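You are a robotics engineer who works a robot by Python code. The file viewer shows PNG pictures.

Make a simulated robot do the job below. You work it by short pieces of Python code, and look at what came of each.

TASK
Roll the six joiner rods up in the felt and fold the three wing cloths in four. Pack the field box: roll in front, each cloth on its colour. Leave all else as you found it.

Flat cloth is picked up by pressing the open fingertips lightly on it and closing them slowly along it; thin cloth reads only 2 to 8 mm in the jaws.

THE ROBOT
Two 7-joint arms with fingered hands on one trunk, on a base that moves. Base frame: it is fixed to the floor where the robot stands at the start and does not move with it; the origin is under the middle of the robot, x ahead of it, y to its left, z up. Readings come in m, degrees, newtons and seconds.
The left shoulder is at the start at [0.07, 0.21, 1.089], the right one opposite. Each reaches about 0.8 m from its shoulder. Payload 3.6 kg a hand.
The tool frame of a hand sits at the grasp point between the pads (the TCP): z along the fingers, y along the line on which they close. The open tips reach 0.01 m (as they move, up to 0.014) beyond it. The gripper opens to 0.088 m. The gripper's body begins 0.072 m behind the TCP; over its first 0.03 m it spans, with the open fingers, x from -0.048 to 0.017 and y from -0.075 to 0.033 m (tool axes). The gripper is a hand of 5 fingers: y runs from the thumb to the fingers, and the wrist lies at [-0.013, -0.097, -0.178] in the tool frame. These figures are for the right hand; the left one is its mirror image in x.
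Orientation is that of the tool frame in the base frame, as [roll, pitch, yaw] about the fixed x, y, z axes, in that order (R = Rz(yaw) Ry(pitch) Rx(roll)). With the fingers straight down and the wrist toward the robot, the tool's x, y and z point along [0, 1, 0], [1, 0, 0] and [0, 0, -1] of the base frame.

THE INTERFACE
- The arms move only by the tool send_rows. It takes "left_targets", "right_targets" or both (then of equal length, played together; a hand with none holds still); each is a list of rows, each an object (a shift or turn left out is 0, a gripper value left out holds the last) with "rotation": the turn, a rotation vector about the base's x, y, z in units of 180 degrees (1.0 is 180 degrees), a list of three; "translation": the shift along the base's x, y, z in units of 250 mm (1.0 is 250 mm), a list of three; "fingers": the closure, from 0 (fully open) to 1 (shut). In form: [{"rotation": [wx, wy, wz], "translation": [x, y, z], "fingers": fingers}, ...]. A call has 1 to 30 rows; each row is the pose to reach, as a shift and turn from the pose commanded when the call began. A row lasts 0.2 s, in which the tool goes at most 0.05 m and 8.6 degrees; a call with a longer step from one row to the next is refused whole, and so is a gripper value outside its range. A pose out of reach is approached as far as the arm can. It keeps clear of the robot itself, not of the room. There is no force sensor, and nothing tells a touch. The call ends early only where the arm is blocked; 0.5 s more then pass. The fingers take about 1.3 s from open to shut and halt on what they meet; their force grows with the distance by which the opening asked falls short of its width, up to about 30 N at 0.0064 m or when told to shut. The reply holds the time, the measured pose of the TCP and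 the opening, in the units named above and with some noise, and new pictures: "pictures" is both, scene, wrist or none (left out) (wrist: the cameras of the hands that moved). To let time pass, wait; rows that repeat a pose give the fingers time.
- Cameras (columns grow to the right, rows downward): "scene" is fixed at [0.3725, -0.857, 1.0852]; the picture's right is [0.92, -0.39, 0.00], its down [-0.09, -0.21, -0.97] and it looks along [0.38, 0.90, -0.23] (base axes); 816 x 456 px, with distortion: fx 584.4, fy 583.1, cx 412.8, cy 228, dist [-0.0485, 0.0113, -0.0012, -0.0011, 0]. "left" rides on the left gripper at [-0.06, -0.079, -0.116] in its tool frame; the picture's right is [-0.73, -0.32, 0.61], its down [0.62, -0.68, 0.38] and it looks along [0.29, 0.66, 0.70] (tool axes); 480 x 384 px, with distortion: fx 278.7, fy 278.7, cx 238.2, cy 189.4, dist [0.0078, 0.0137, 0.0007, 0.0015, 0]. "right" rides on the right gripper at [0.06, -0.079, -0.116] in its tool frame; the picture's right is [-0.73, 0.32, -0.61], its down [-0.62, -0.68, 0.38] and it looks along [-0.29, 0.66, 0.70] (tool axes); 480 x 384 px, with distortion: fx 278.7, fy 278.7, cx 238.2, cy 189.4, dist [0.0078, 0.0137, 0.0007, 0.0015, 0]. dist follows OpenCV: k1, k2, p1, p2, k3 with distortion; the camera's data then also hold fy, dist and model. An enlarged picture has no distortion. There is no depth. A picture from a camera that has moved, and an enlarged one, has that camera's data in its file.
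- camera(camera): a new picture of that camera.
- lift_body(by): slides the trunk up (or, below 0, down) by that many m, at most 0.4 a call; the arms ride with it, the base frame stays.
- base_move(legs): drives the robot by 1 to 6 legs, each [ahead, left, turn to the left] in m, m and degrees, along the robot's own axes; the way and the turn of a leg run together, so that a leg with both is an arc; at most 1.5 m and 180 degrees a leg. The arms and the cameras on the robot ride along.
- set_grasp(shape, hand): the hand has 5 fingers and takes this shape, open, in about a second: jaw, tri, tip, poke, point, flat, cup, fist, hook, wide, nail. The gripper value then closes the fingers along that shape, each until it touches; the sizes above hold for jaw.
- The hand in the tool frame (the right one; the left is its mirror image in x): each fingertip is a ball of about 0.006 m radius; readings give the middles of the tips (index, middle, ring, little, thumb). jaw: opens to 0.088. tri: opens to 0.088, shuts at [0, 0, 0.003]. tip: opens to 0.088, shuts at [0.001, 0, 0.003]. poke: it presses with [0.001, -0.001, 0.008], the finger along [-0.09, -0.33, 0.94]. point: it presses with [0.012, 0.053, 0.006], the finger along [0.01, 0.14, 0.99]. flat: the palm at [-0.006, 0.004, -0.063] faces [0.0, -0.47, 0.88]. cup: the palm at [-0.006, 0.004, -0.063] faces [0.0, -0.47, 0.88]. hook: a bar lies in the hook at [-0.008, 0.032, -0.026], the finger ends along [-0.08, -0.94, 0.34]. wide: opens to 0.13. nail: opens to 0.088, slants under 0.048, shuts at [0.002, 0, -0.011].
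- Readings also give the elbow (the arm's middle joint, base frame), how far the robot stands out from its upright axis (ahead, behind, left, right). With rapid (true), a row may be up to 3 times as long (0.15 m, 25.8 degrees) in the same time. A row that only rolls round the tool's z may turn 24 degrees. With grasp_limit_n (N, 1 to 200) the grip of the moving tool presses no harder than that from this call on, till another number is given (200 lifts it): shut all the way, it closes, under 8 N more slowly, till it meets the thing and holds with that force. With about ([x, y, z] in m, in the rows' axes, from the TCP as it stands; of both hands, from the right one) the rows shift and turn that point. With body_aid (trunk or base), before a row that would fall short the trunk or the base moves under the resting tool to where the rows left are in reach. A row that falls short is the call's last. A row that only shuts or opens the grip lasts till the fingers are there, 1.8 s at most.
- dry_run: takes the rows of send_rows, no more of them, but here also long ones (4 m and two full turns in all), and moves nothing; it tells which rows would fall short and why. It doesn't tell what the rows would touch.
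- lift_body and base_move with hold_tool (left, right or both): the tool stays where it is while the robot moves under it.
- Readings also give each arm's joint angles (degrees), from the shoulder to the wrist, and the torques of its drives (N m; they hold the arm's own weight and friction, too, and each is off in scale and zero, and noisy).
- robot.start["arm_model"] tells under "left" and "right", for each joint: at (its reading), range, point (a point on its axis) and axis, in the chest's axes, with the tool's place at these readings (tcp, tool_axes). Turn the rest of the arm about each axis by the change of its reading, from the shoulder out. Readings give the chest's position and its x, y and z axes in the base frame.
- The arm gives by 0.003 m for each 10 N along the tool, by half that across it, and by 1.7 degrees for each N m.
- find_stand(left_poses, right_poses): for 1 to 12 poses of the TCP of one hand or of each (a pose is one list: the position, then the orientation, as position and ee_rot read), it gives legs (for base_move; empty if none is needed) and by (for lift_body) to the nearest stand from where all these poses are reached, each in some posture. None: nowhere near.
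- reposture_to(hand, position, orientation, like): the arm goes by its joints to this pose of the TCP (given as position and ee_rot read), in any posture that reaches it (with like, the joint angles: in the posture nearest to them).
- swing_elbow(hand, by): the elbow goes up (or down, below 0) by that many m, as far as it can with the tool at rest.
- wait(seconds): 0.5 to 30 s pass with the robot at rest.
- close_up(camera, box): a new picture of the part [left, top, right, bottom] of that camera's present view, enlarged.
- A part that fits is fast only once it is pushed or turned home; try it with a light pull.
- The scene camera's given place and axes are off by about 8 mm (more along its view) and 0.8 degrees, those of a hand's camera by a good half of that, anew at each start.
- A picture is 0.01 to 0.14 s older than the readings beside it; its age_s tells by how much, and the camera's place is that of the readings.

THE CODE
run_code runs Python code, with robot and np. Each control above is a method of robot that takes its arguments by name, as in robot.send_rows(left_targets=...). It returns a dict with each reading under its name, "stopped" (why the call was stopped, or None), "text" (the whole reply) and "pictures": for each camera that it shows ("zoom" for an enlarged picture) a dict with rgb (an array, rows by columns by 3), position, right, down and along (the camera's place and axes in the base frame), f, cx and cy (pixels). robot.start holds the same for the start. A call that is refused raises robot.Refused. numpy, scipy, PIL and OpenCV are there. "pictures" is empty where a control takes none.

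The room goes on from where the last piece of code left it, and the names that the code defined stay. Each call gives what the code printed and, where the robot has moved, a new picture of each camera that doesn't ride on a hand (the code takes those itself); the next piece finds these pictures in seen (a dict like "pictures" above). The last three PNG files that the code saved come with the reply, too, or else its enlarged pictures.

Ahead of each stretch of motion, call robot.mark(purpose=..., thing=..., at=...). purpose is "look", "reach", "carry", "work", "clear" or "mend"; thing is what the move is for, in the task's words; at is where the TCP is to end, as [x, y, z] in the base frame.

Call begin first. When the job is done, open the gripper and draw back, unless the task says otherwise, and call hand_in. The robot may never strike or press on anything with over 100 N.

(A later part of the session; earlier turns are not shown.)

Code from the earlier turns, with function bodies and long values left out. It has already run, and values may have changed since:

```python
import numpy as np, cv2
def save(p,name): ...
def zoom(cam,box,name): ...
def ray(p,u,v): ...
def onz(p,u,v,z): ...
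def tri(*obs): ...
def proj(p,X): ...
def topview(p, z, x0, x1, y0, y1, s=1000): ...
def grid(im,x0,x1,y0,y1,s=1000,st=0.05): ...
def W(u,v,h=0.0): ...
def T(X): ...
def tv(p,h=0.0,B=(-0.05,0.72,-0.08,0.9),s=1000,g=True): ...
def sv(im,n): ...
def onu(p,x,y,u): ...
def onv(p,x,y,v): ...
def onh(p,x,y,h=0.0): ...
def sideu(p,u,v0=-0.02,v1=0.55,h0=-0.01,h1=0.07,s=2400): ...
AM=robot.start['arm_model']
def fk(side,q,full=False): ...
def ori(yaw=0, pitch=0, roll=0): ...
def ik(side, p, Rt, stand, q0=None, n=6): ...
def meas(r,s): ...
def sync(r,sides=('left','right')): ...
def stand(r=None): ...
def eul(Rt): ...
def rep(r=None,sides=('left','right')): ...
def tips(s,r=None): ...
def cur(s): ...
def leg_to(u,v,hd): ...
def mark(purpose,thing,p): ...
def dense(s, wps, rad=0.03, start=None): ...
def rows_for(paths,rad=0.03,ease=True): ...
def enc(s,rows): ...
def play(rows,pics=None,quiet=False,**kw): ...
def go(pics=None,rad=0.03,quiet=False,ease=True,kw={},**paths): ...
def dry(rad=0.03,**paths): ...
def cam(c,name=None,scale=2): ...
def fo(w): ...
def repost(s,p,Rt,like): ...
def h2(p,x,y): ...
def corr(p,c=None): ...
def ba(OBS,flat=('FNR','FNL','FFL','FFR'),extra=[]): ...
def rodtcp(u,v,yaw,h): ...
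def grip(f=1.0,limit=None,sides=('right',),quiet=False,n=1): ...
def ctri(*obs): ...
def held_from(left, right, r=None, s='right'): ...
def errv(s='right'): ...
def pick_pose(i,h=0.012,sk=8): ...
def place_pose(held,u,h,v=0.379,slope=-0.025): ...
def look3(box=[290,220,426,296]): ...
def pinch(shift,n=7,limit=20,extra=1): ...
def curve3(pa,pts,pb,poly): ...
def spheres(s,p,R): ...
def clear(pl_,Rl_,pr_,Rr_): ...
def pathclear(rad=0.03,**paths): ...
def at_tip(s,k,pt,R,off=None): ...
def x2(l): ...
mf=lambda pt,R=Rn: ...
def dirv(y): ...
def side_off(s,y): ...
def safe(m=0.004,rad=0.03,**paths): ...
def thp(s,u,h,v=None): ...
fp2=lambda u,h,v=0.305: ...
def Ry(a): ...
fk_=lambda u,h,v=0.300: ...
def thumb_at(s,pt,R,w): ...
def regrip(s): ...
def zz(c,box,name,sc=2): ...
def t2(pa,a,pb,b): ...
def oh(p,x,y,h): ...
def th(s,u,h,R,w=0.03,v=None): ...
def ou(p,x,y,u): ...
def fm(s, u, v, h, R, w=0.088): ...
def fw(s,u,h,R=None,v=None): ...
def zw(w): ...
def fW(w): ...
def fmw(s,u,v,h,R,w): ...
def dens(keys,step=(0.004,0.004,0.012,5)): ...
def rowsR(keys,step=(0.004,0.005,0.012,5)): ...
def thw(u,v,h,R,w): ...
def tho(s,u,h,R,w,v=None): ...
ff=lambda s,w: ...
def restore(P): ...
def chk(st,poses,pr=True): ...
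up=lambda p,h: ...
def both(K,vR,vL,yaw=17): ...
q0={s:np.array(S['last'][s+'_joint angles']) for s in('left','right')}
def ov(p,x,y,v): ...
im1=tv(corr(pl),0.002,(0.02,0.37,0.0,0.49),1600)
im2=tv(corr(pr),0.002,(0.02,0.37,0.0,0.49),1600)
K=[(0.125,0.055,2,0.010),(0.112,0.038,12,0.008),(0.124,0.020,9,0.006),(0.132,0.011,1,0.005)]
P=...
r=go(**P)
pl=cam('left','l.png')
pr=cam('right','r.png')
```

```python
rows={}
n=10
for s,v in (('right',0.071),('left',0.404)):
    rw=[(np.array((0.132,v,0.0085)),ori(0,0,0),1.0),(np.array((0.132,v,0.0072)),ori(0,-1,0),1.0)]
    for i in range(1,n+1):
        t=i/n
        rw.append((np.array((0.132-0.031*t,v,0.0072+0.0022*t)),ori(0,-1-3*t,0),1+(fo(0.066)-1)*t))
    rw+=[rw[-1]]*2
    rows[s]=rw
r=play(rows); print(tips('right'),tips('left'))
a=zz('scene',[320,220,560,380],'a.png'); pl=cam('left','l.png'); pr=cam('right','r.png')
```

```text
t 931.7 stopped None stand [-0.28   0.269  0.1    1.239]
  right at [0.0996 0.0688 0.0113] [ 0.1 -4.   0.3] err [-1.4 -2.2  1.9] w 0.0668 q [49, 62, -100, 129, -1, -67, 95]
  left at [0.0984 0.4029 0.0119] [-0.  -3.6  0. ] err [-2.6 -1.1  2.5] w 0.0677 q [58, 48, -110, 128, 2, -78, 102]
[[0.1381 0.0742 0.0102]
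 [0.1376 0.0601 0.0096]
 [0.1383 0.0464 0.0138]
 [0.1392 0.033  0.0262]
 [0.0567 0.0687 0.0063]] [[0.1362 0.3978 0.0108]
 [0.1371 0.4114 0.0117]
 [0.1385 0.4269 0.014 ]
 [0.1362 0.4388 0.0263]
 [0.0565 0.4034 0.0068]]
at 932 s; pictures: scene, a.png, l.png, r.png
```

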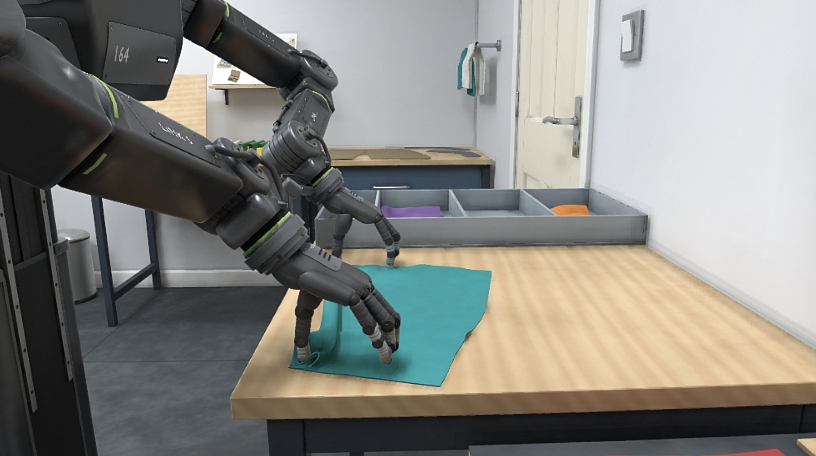

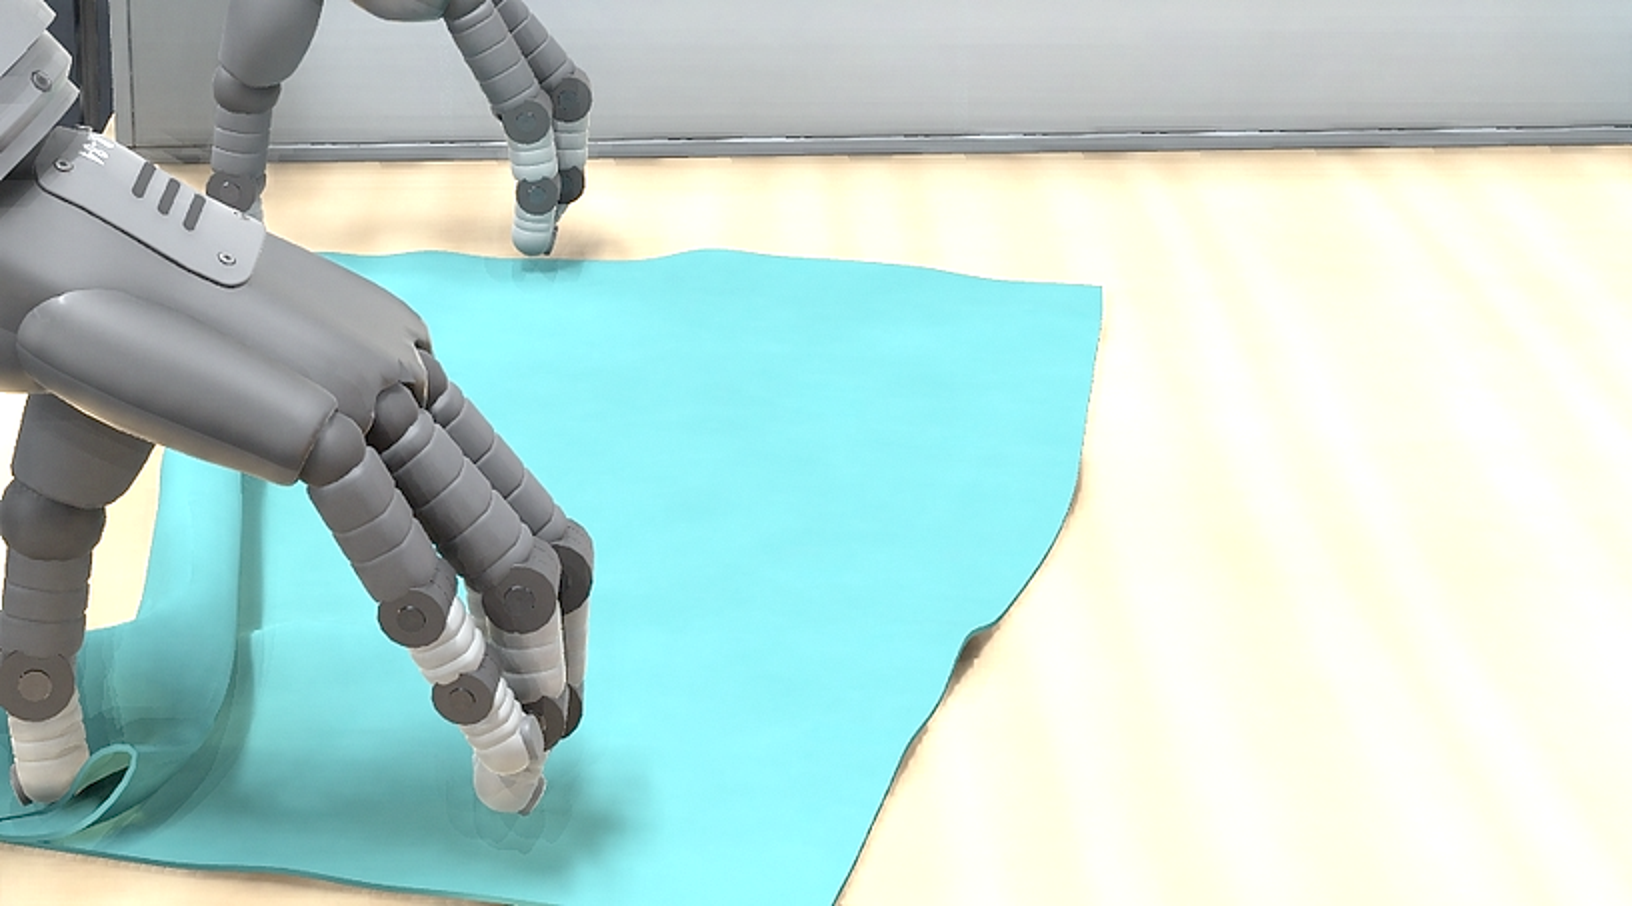

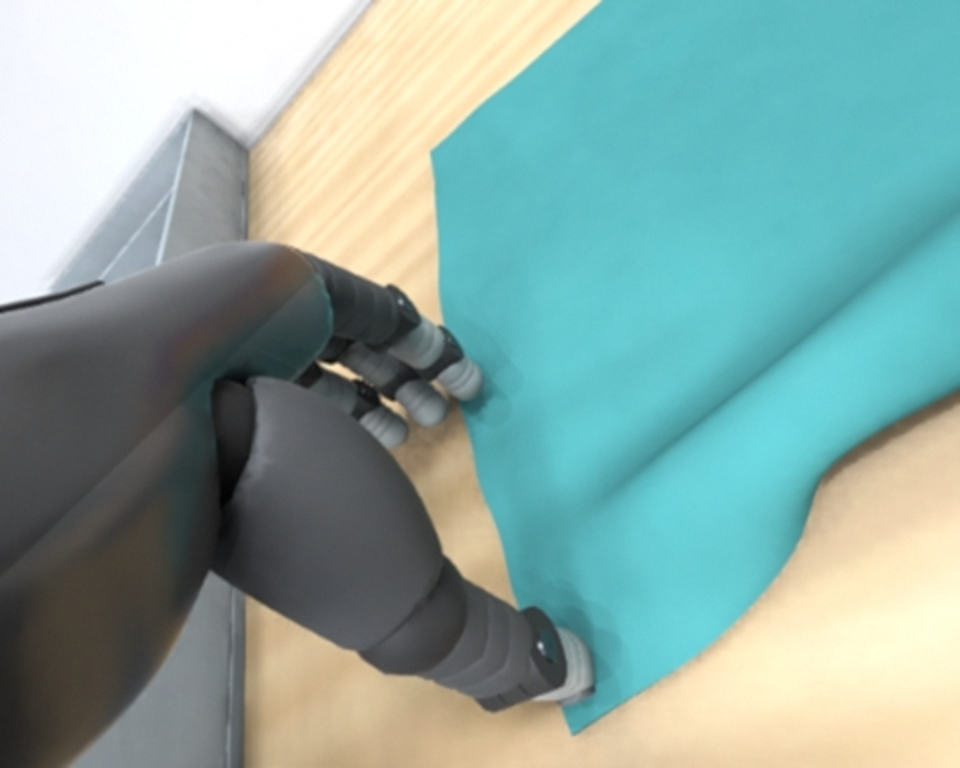

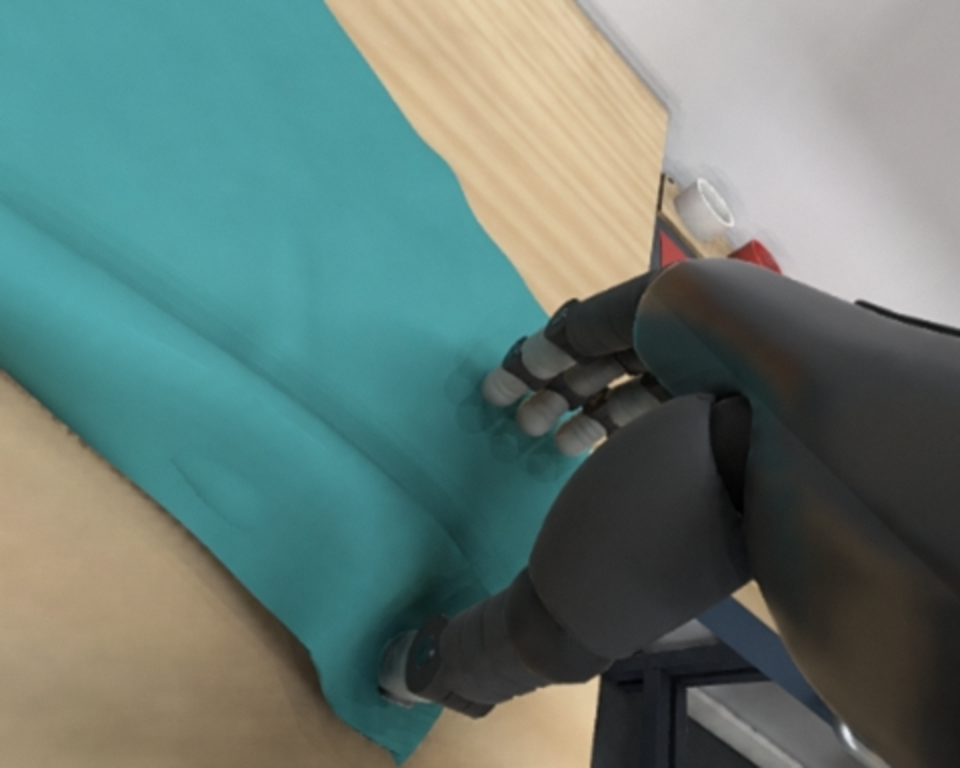

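```python
a=zz('scene',[270,240,530,400],'a.png')
im0=tv(corr(a),0.002,(0.0,0.33,0.0,0.46),1700); im1=tv(corr(pl),0.002,(0.0,0.33,0.0,0.46),1700); im2=tv(corr(pr),0.002,(0.0,0.33,0.0,0.46),1700)
sv(np.hstack([np.maximum(im1,im2),im0]),'t.png')
```

```text
at 932 s; pictures: a.png, t.png
```

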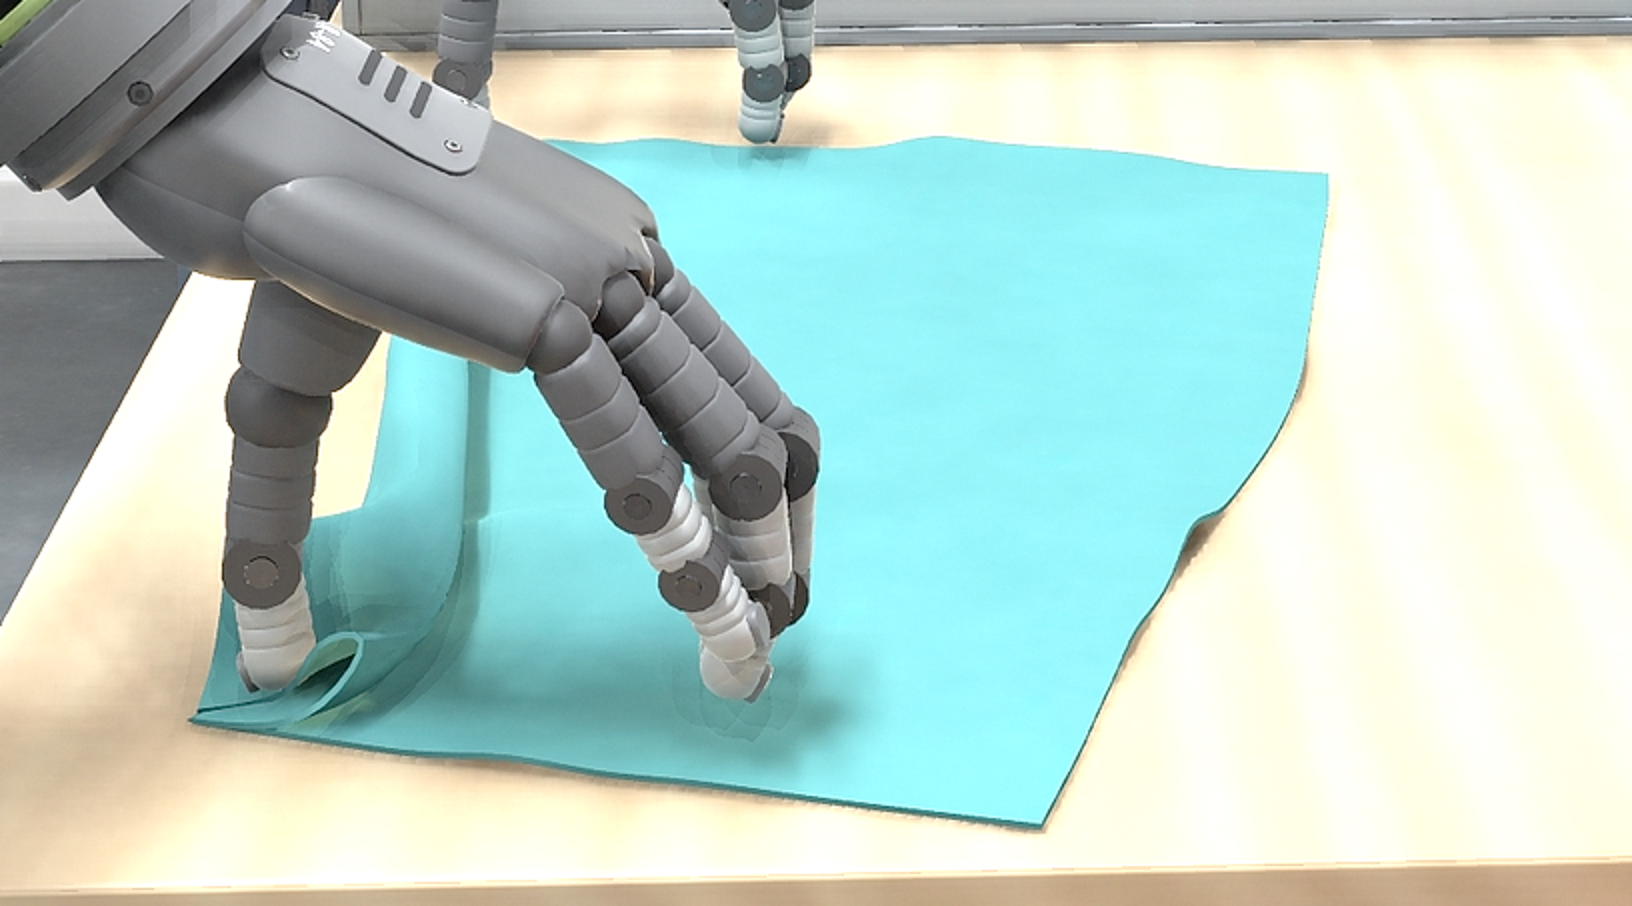

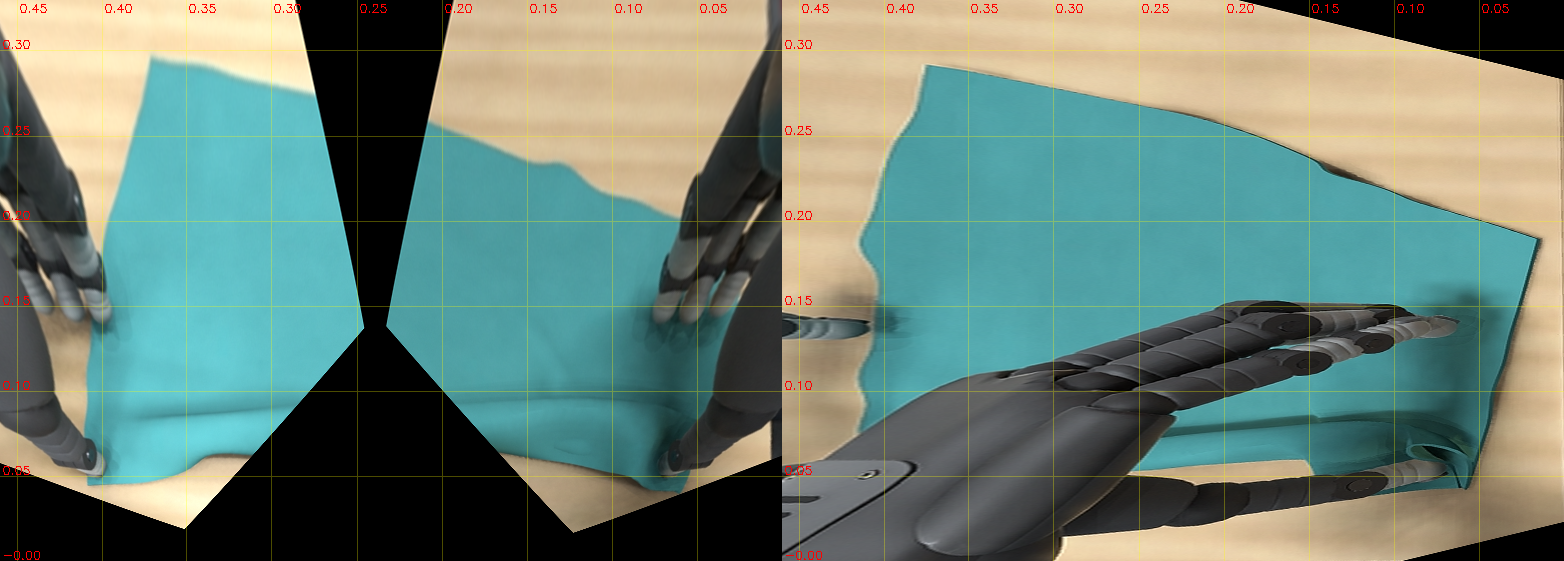

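```python
mark('mend','teal wing cloth',(0.24,0.08,0.017))
f=fo(0.066); R_=ori(0,15,0)
P=dict(right=[((0.103,0.068,0.03),ori(0,3,0),f,0.008),((0.138,0.053,0.034),R_,f,0.010),((0.143,0.050,0.0165),R_,f,0.005)])
safe(**P); r=go(**P); print(tips('right'))
P=dict(right=[((0.19,0.062,0.0165),R_,f,0.011),((0.243,0.080,0.0165),R_,f,0.011)])
safe(**P); r=go(**P); print(tips('right'))
a=zz('scene',[270,240,560,400],'a.png'); pl=cam('left','l.png'); pr=cam('right','r.png')
```

```text
clear 0.152
t 934.6 stopped None stand [-0.28   0.269  0.1    1.241]
  right at [0.1432 0.0491 0.0195] [ 0.2 14.6  0.2] err [ 0.2 -0.9  3. ] w 0.0659 q [62, 59, -97, 116, 39, -61, 73]
[[0.1794 0.0545 0.0062]
 [0.1784 0.0398 0.0076]
 [0.1808 0.0267 0.0095]
 [0.1856 0.0134 0.0211]
 [0.1049 0.0485 0.0264]]
clear 0.191
t 937.4 stopped None stand [-0.28   0.269  0.1    1.241]
  right at [0.2435 0.0767 0.0198] [ 0.2 14.5  0.1] err [ 0.5 -3.3  3.3] w 0.0664 q [67, 44, -95, 94, 50, -58, 63]
[[0.2791 0.0819 0.0074]
 [0.2803 0.0672 0.0075]
 [0.2811 0.0544 0.0099]
 [0.2859 0.0411 0.0215]
 [0.2052 0.0761 0.0266]]
at 937 s; pictures: scene, a.png, l.png, r.png
```

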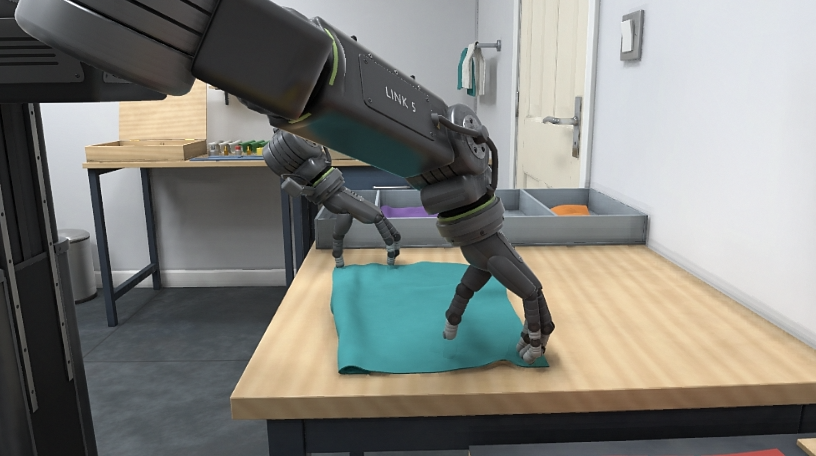

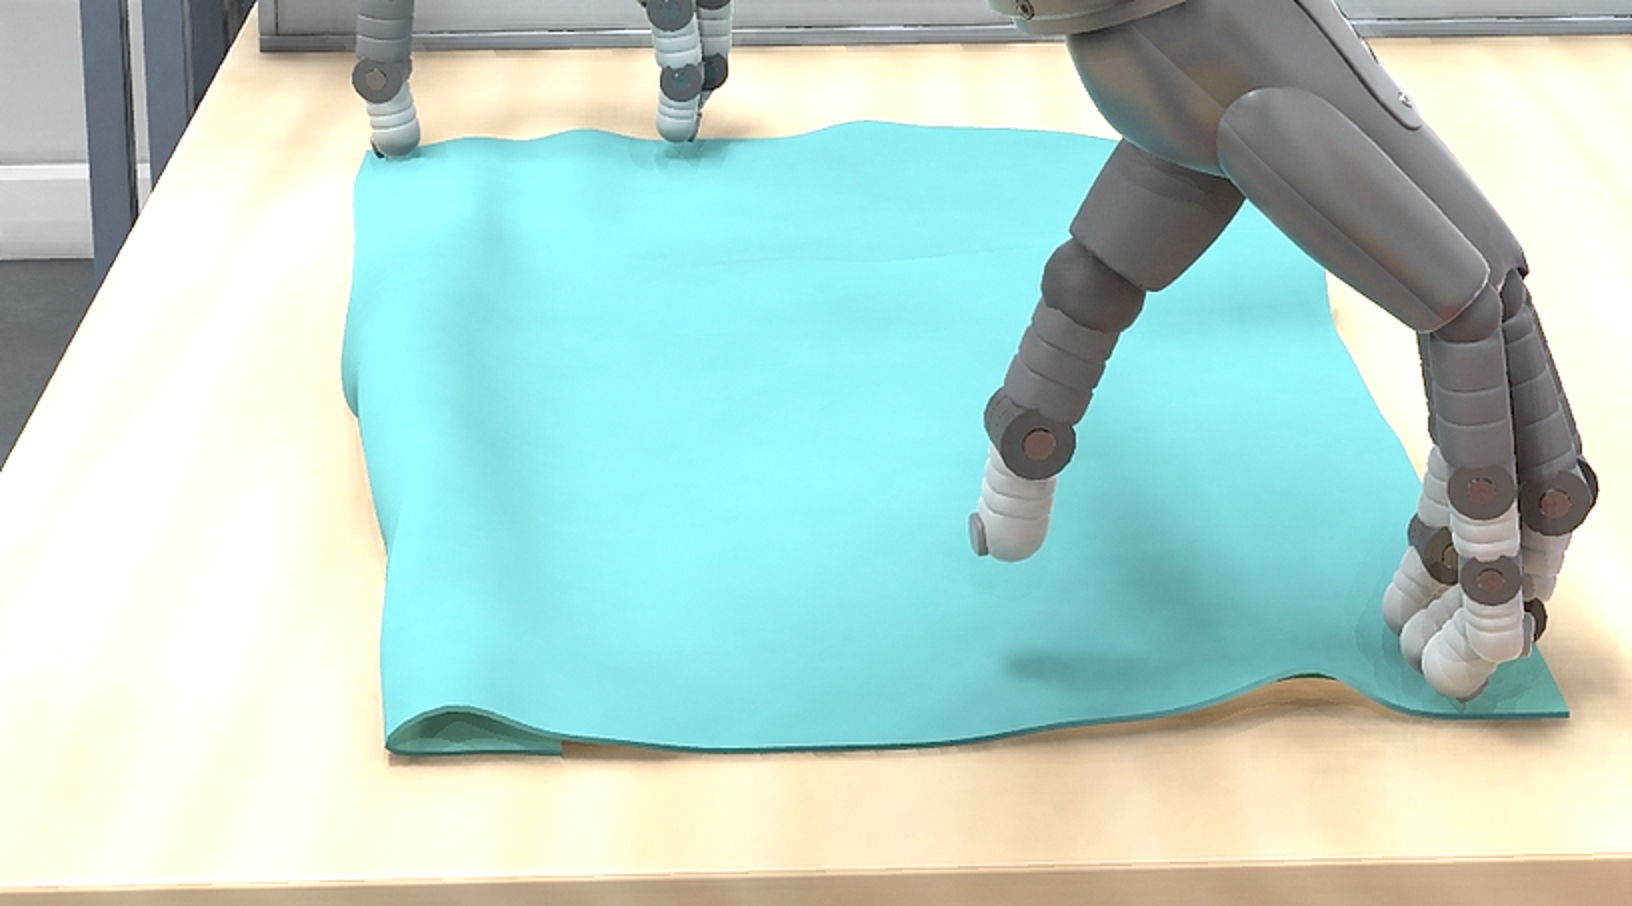

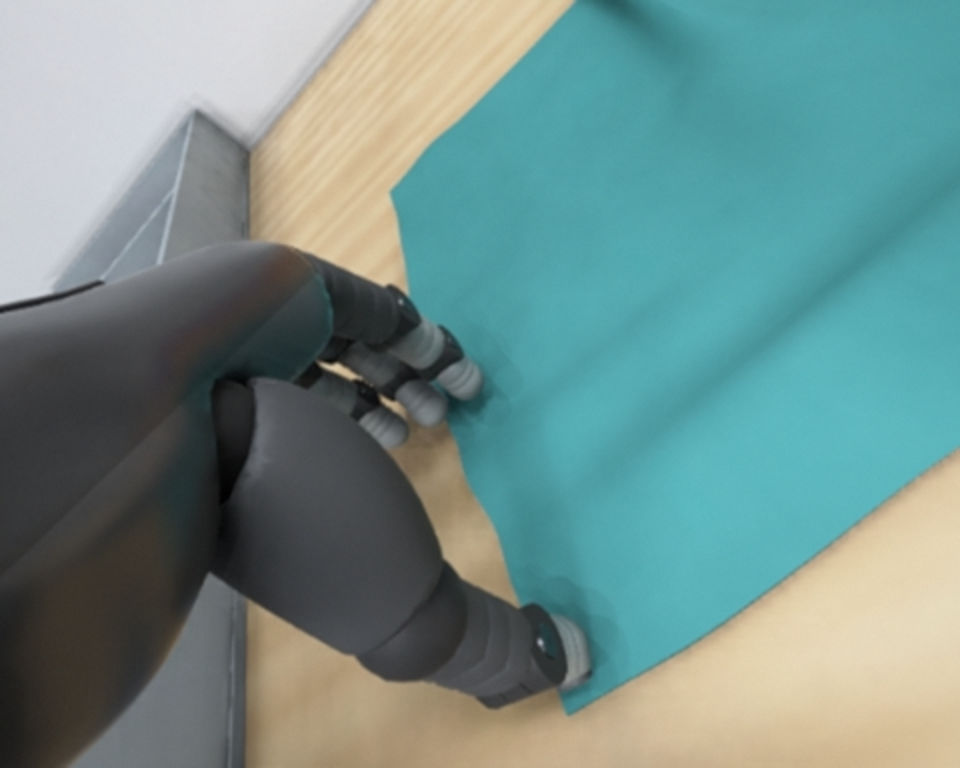

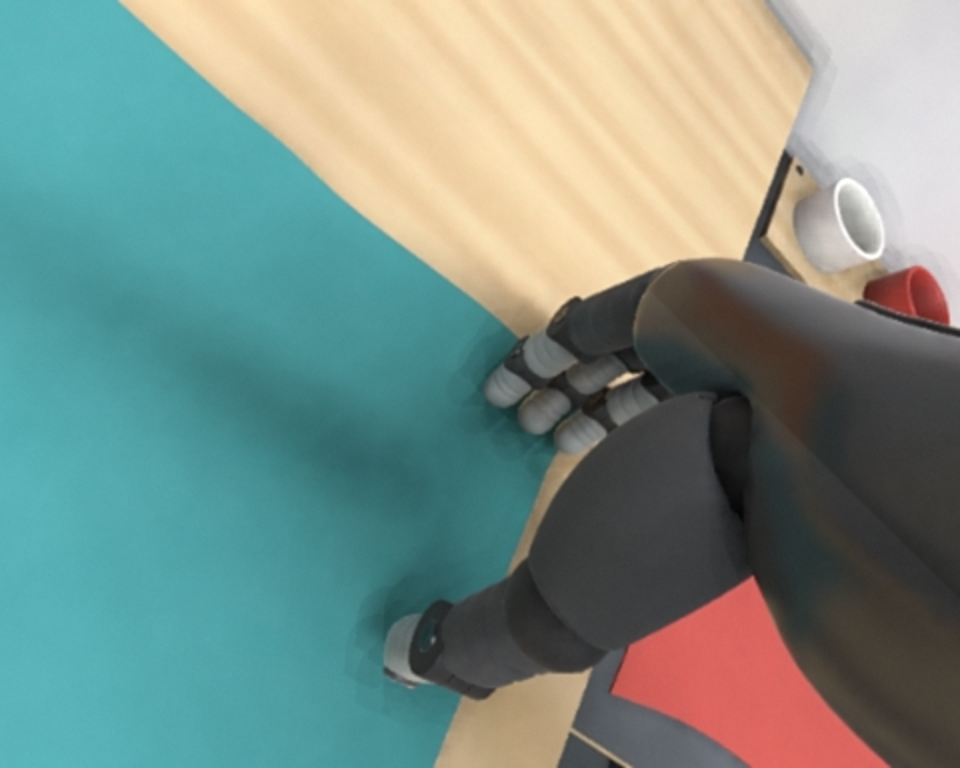

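```python
P=dict(right=[((0.278,0.103,0.0165),R_,f,0.011),((0.312,0.134,0.0165),R_,f,0.011)])
safe(**P); r=dry(**P); assert 'every row' in r['text']
r=go(**P); print(tips('right'))
a=zz('scene',[290,240,600,400],'a.png'); pl=cam('left','l.png')
sv(tv(corr(a),0.002,(0.0,0.40,0.0,0.50),2000),'t.png')
```

```text
clear 0.219
9 rows: every row is in reach
right fingertips at the last pose, as now bent (base frame): [[0.778, -0.362, 0.825], [0.774, -0.377, 0.825], [0.769, -0.389, 0.828], [0.768, -0.402, 0.839], [0.707, -0.339, 0.845]]
t 939.8 stopped None stand [-0.28   0.268  0.1    1.24 ]
  right at [0.3128 0.1301 0.0201] [ 0.  14.6  0.1] err [ 0.8 -3.9  3.6] w 0.0676 q [69, 28, -94, 72, 57, -57, 56]
[[0.3501 0.1354 0.007 ]
 [0.3502 0.1212 0.0069]
 [0.3503 0.1076 0.0102]
 [0.3551 0.0943 0.0217]
 [0.2737 0.1302 0.027 ]]
at 940 s; pictures: scene, a.png, l.png, t.png
```

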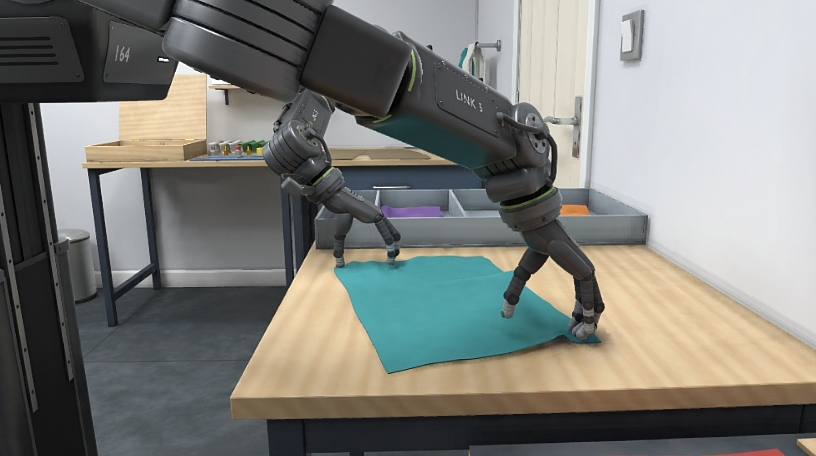

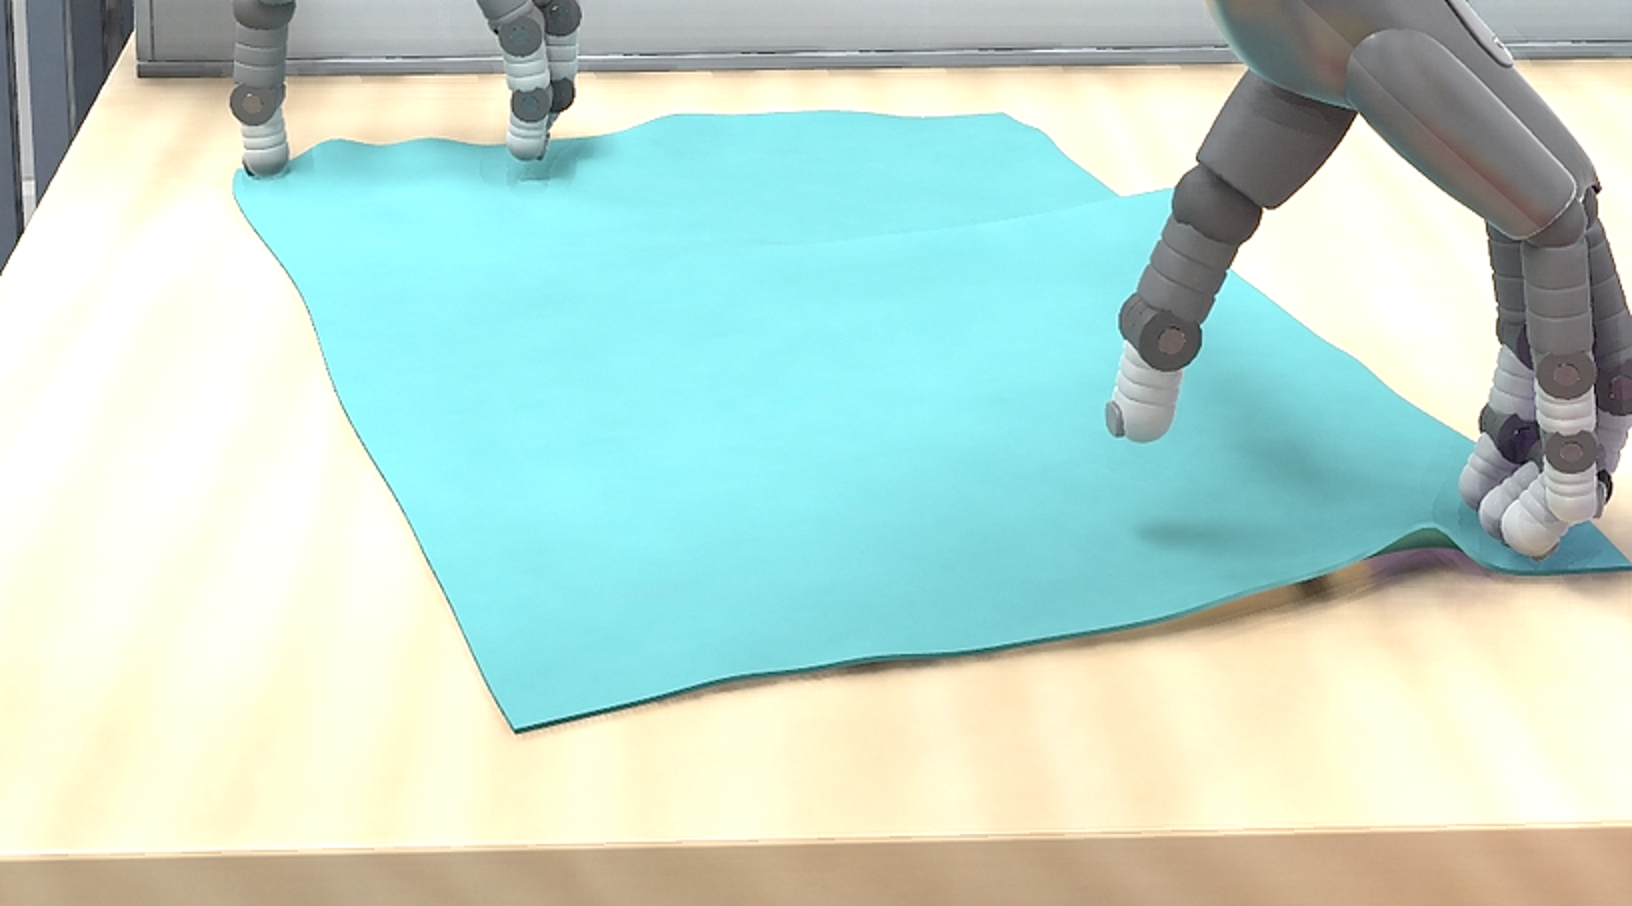

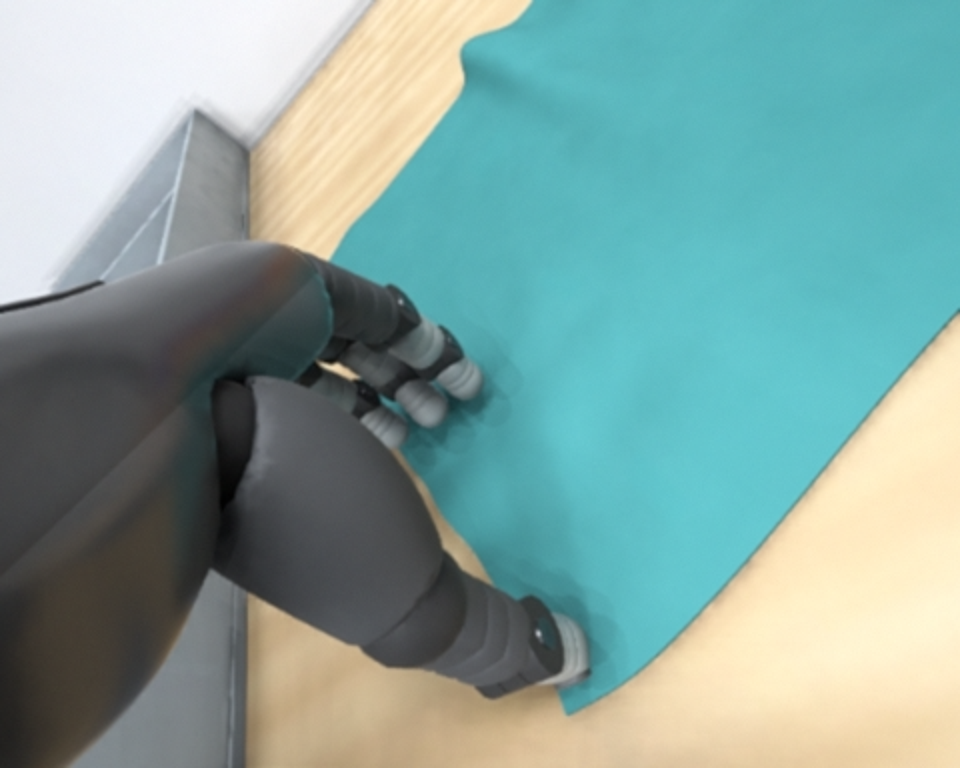

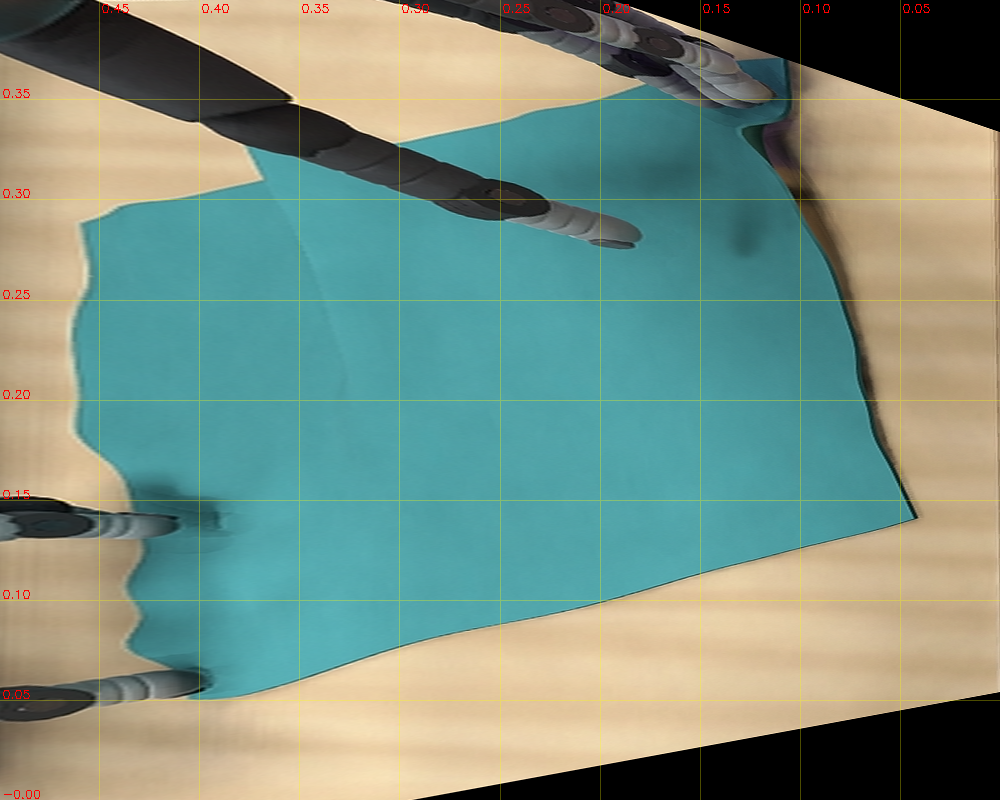

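```python
st=stand(); print(st)
print(q0)
print(AM['right']['range'])
for y in (90,97,104):
    chk(st,[('right',np.array((0.113,0.232,0.008)),ori(y,0,0))])
for y in (-89,-82,-76):
    chk(st,[('left',np.array((0.307,0.28,0.008)),ori(y,0,0))])
chk(st,[('right',np.array((0.078,0.155,0.195)),ori(88,0,0)),('left',np.array((0.277,0.155,0.195)),ori(-89,0,0)),('right',np.array((0.078,0.385,0.014)),ori(88,15,0)),('left',np.array((0.277,0.385,0.014)),ori(-89,-15,0))])
print(oh(a,517,732,0.001),oh(a,1003,113,0.001),oh(pl,568,715,0.001))
```

```text
(np.float64(-0.2797), np.float64(0.2685), np.float64(0.10000000000000142), 1.2399)
{'left': array([  87.5,   54. , -116. ,  110.4,   59.6,  -29.5,   28.1]), 'right': array([  73.2,   34.7, -101.9,  120. ,   38.4,  -52. ,   50.9])}
[[-66.0, 170.0], [-23.0, 147.0], [-147.0, 147.0], [2.0, 144.0], [-164.0, 164.0], [-81.0, 81.0], [-172.0, 172.0]]
   right [0.113 0.232 0.008] [60, 39, -96, 103, 80, -38, -32] 0.0 0.0 margin 41.0
   right [0.113 0.232 0.008] [59, 38, -94, 100, 87, -43, -44] 0.0 0.0 margin 38.0
   right [0.113 0.232 0.008] [65, 36, -101, 98, 97, -41, -55] 0.0 0.0 margin 40.0
   left [0.307 0.28  0.008] [64, 6, -82, 34, 109, -58, -77] 0.0 0.0 margin 23.0
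   left [0.307 0.28  0.008] [64, 11, -86, 43, 108, -50, -66] 0.0 0.0 margin 31.0
   left [0.307 0.28  0.008] [64, 13, -86, 49, 104, -46, -56] 0.0 0.0 margin 35.0
   right [0.078 0.155 0.195] [85, 63, -94, 131, 98, -50, -26] 0.0 0.0 margin 13.0
   left [0.277 0.155 0.195] [84, 4, -90, 58, 109, -58, -42] 0.0 0.0 margin 23.0
   right [0.078 0.385 0.014] [66, 6, -103, 91, 64, -55, 4] 0.0 0.0 margin 26.0
   left [0.277 0.385 0.014] [62, 29, -88, 51, 137, -56, -96] 0.0 0.0 margin 25.0
[0.1413 0.0435 0.001 ] [0.2885 0.4613 0.001 ] [0.0491 0.4099 0.001 ]
at 940 s; pictures: none, as the robot has not moved
```

```python
mark('reach','teal wing cloth',(0.21,0.255,0.008))
f=fo(0.066)
P=dict(right=[((0.310,0.133,0.05),ori(3,12,0),f,0.015),((0.20,0.14,0.085),ori(52,5,0),f,0.03),((0.114,0.228,0.07),ori(103.5,0,0),f,0.025)],
       left=[((0.103,0.404,0.05),ori(-2,-3,0),f,0.015),((0.235,0.39,0.10),ori(-38,0,0),f,0.03),((0.309,0.281,0.07),ori(-76.5,0,0),f,0.025)])
safe(rad=0.06,**P); r=dry(0.06,**P); assert 'every row' in r['text']
r=go(rad=0.06,**P)
a=zz('scene',[290,230,620,400],'a.png'); pl=cam('left','l.png'); pr=cam('right','r.png')
B=(0.02,0.41,0.0,0.50)
sv(np.hstack([tv(corr(pl),0.0015,B,1600),tv(corr(pr),0.0015,B,1600)]),'t.png')
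```

```text
clear 0.1
17 rows: every row is in reach
left fingertips at the last pose, as now bent (base frame): [[0.784, -0.252, 0.888], [0.798, -0.255, 0.888], [0.812, -0.258, 0.891], [0.824, -0.259, 0.903], [0.8, -0.175, 0.889]]
right fingertips at the last pose, as now bent (base frame): [[0.595, -0.153, 0.889], [0.609, -0.154, 0.889], [0.622, -0.157, 0.892], [0.635, -0.158, 0.904], [0.588, -0.232, 0.888]]
t 943.7 stopped None stand [-0.28   0.269  0.1    1.239]
  right at [0.1139 0.2246 0.0718] [ 1.035e+02 -5.000e-01  1.000e-01] err [-0.1 -3.4  1.8] w 0.0672 q [73, 41, -100, 108, 98, -45, -47]
  left at [0.3074 0.28   0.0696] [-76.4   0.4   0.2] err [-1.6 -1.  -0.4] w 0.0624 q [78, 19, -102, 62, 114, -41, -47]
at 944 s; pictures: scene, l.png, r.png, t.png
```

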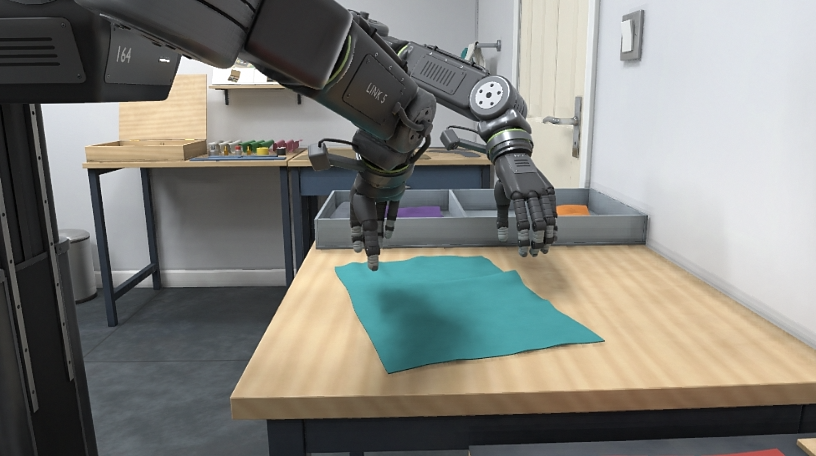

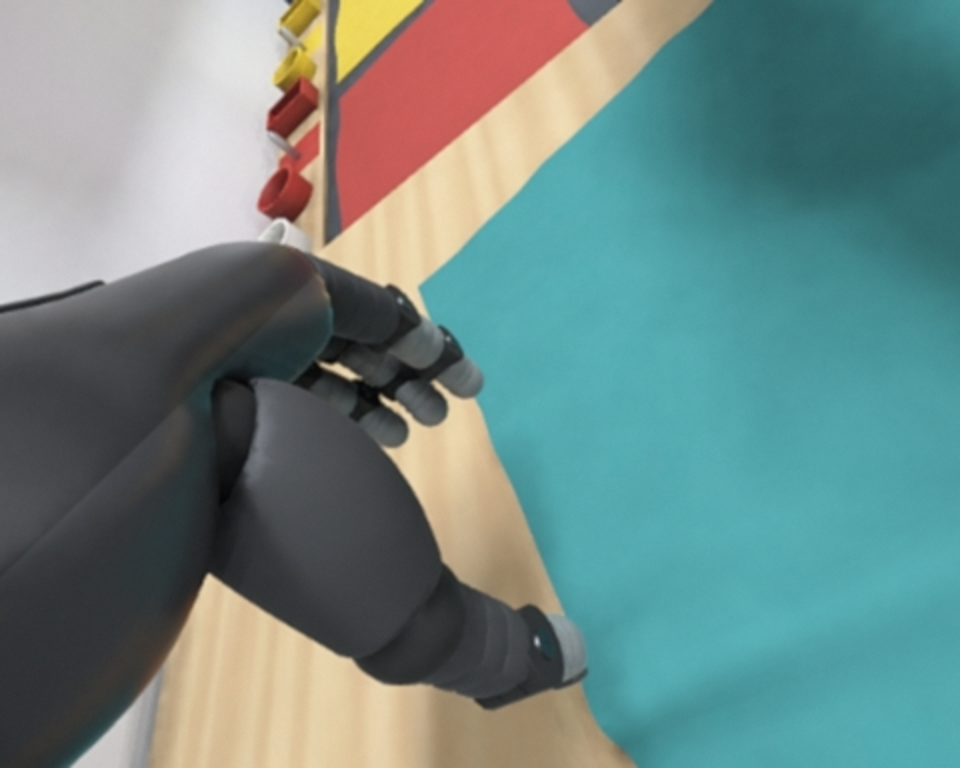

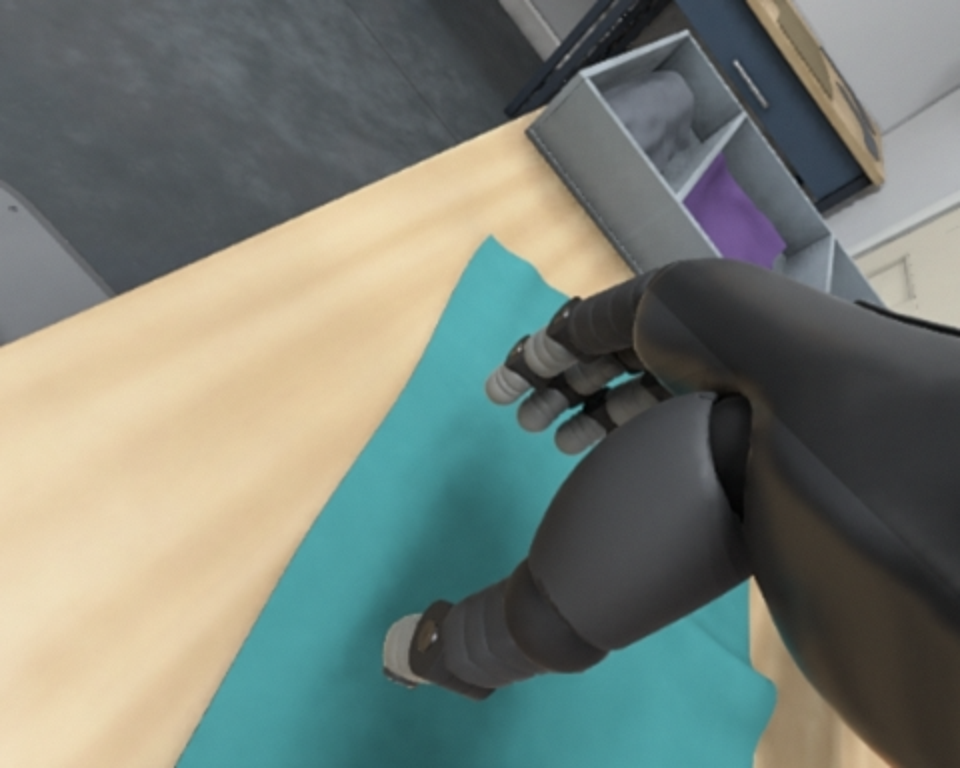

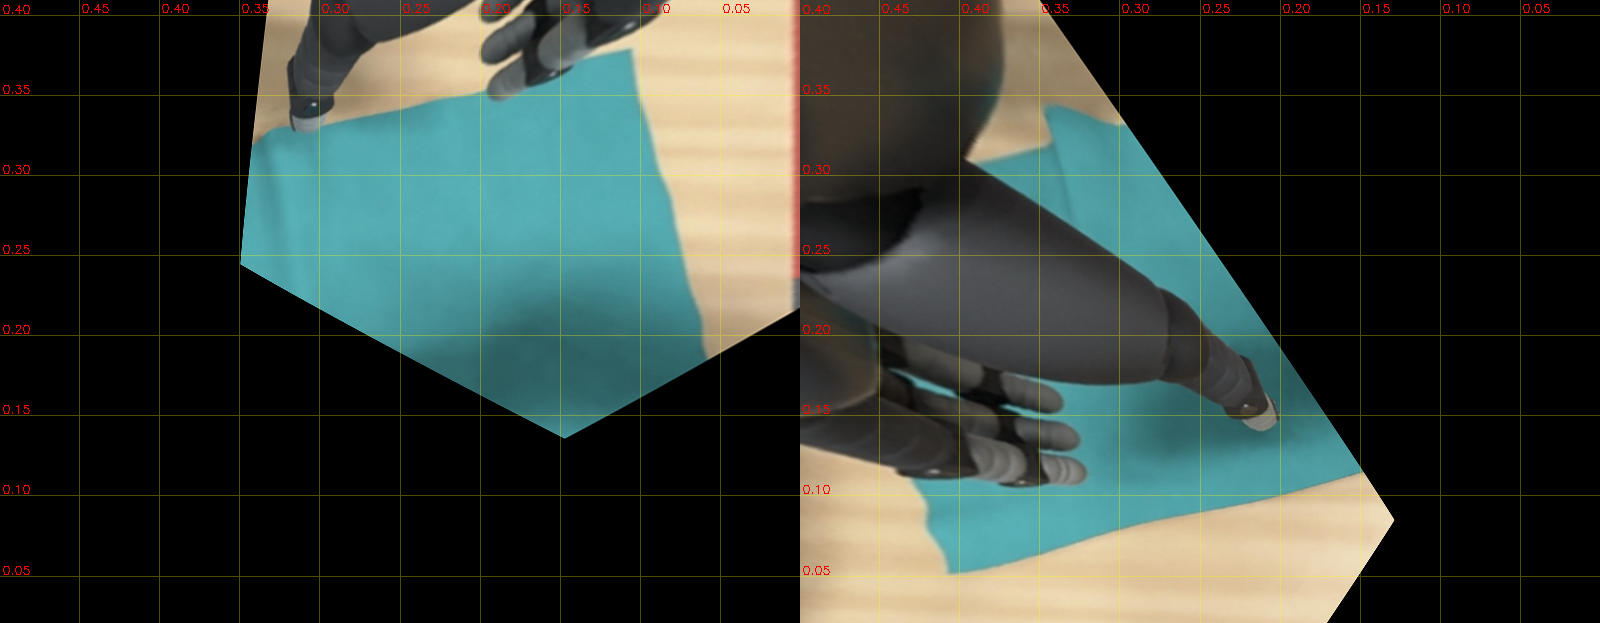

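```python
Rr=ori(103.8,0,0); Rl=ori(-76.2,0,0)
P=dict(right=[((0.1137,0.2322,0.025),Rr,f,0.014),((0.1137,0.2322,0.0065),Rr,f,0.005)],
       left=[((0.3118,0.2815,0.025),Rl,f,0.014),((0.3118,0.2815,0.0078),Rl,f,0.005)])
safe(**P); r=go(**P); print(tips('right'),tips('left'))
r=pinch({'right':(0,0,0),'left':(0,0,0)},n=11,limit=16); print(tips('right'),tips('left'))
a=zz('scene',[290,220,620,400],'a.png'); pl=cam('left','l.png'); pr=cam('right','r.png')
```

```text
clear 0.101
t 945.8 stopped None stand [-0.28   0.268  0.1    1.239]
  right at [0.1138 0.2314 0.0083] [103.5  -0.4   0. ] err [ 0.1 -0.8  1.8] w 0.067 q [65, 37, -101, 99, 96, -41, -53]
  left at [0.3119 0.2797 0.0097] [-76.3   0.2   0.3] err [ 0.1 -1.8  1.9] w 0.0624 q [69, 14, -98, 50, 115, -41, -58]
[[0.0994 0.2685 0.0053]
 [0.1128 0.2715 0.0062]
 [0.1266 0.2744 0.0085]
 [0.1392 0.2791 0.0209]
 [0.1228 0.193  0.0048]] [[0.3159 0.242  0.006 ]
 [0.3293 0.2443 0.007 ]
 [0.3447 0.2465 0.0093]
 [0.3559 0.2507 0.0218]
 [0.3019 0.3186 0.0078]]
t 950.4 stopped None stand [-0.28   0.269  0.1    1.239]
  right at [0.1138 0.2296 0.0087] [ 1.035e+02 -4.000e-01  1.000e-01] err [ 0.1 -2.6  2.2] w 0.0089 q [65, 37, -101, 99, 96, -41, -53]
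  left at [0.3121 0.2801 0.0096] [-76.3   0.3   0.2] err [ 0.3 -1.4  1.8] w 0.0095 q [69, 14, -98, 50, 115, -41, -58]
[[0.1066 0.2392 0.0056]
 [0.1208 0.2434 0.0058]
 [0.1346 0.2411 0.0077]
 [0.1472 0.2456 0.0189]
 [0.113  0.2273 0.0093]] [[0.3099 0.268  0.0064]
 [0.3237 0.2724 0.007 ]
 [0.3355 0.2784 0.0089]
 [0.3495 0.2798 0.0194]
 [0.3111 0.2798 0.0103]]
at 950 s; pictures: scene, a.png, l.png, r.png
```

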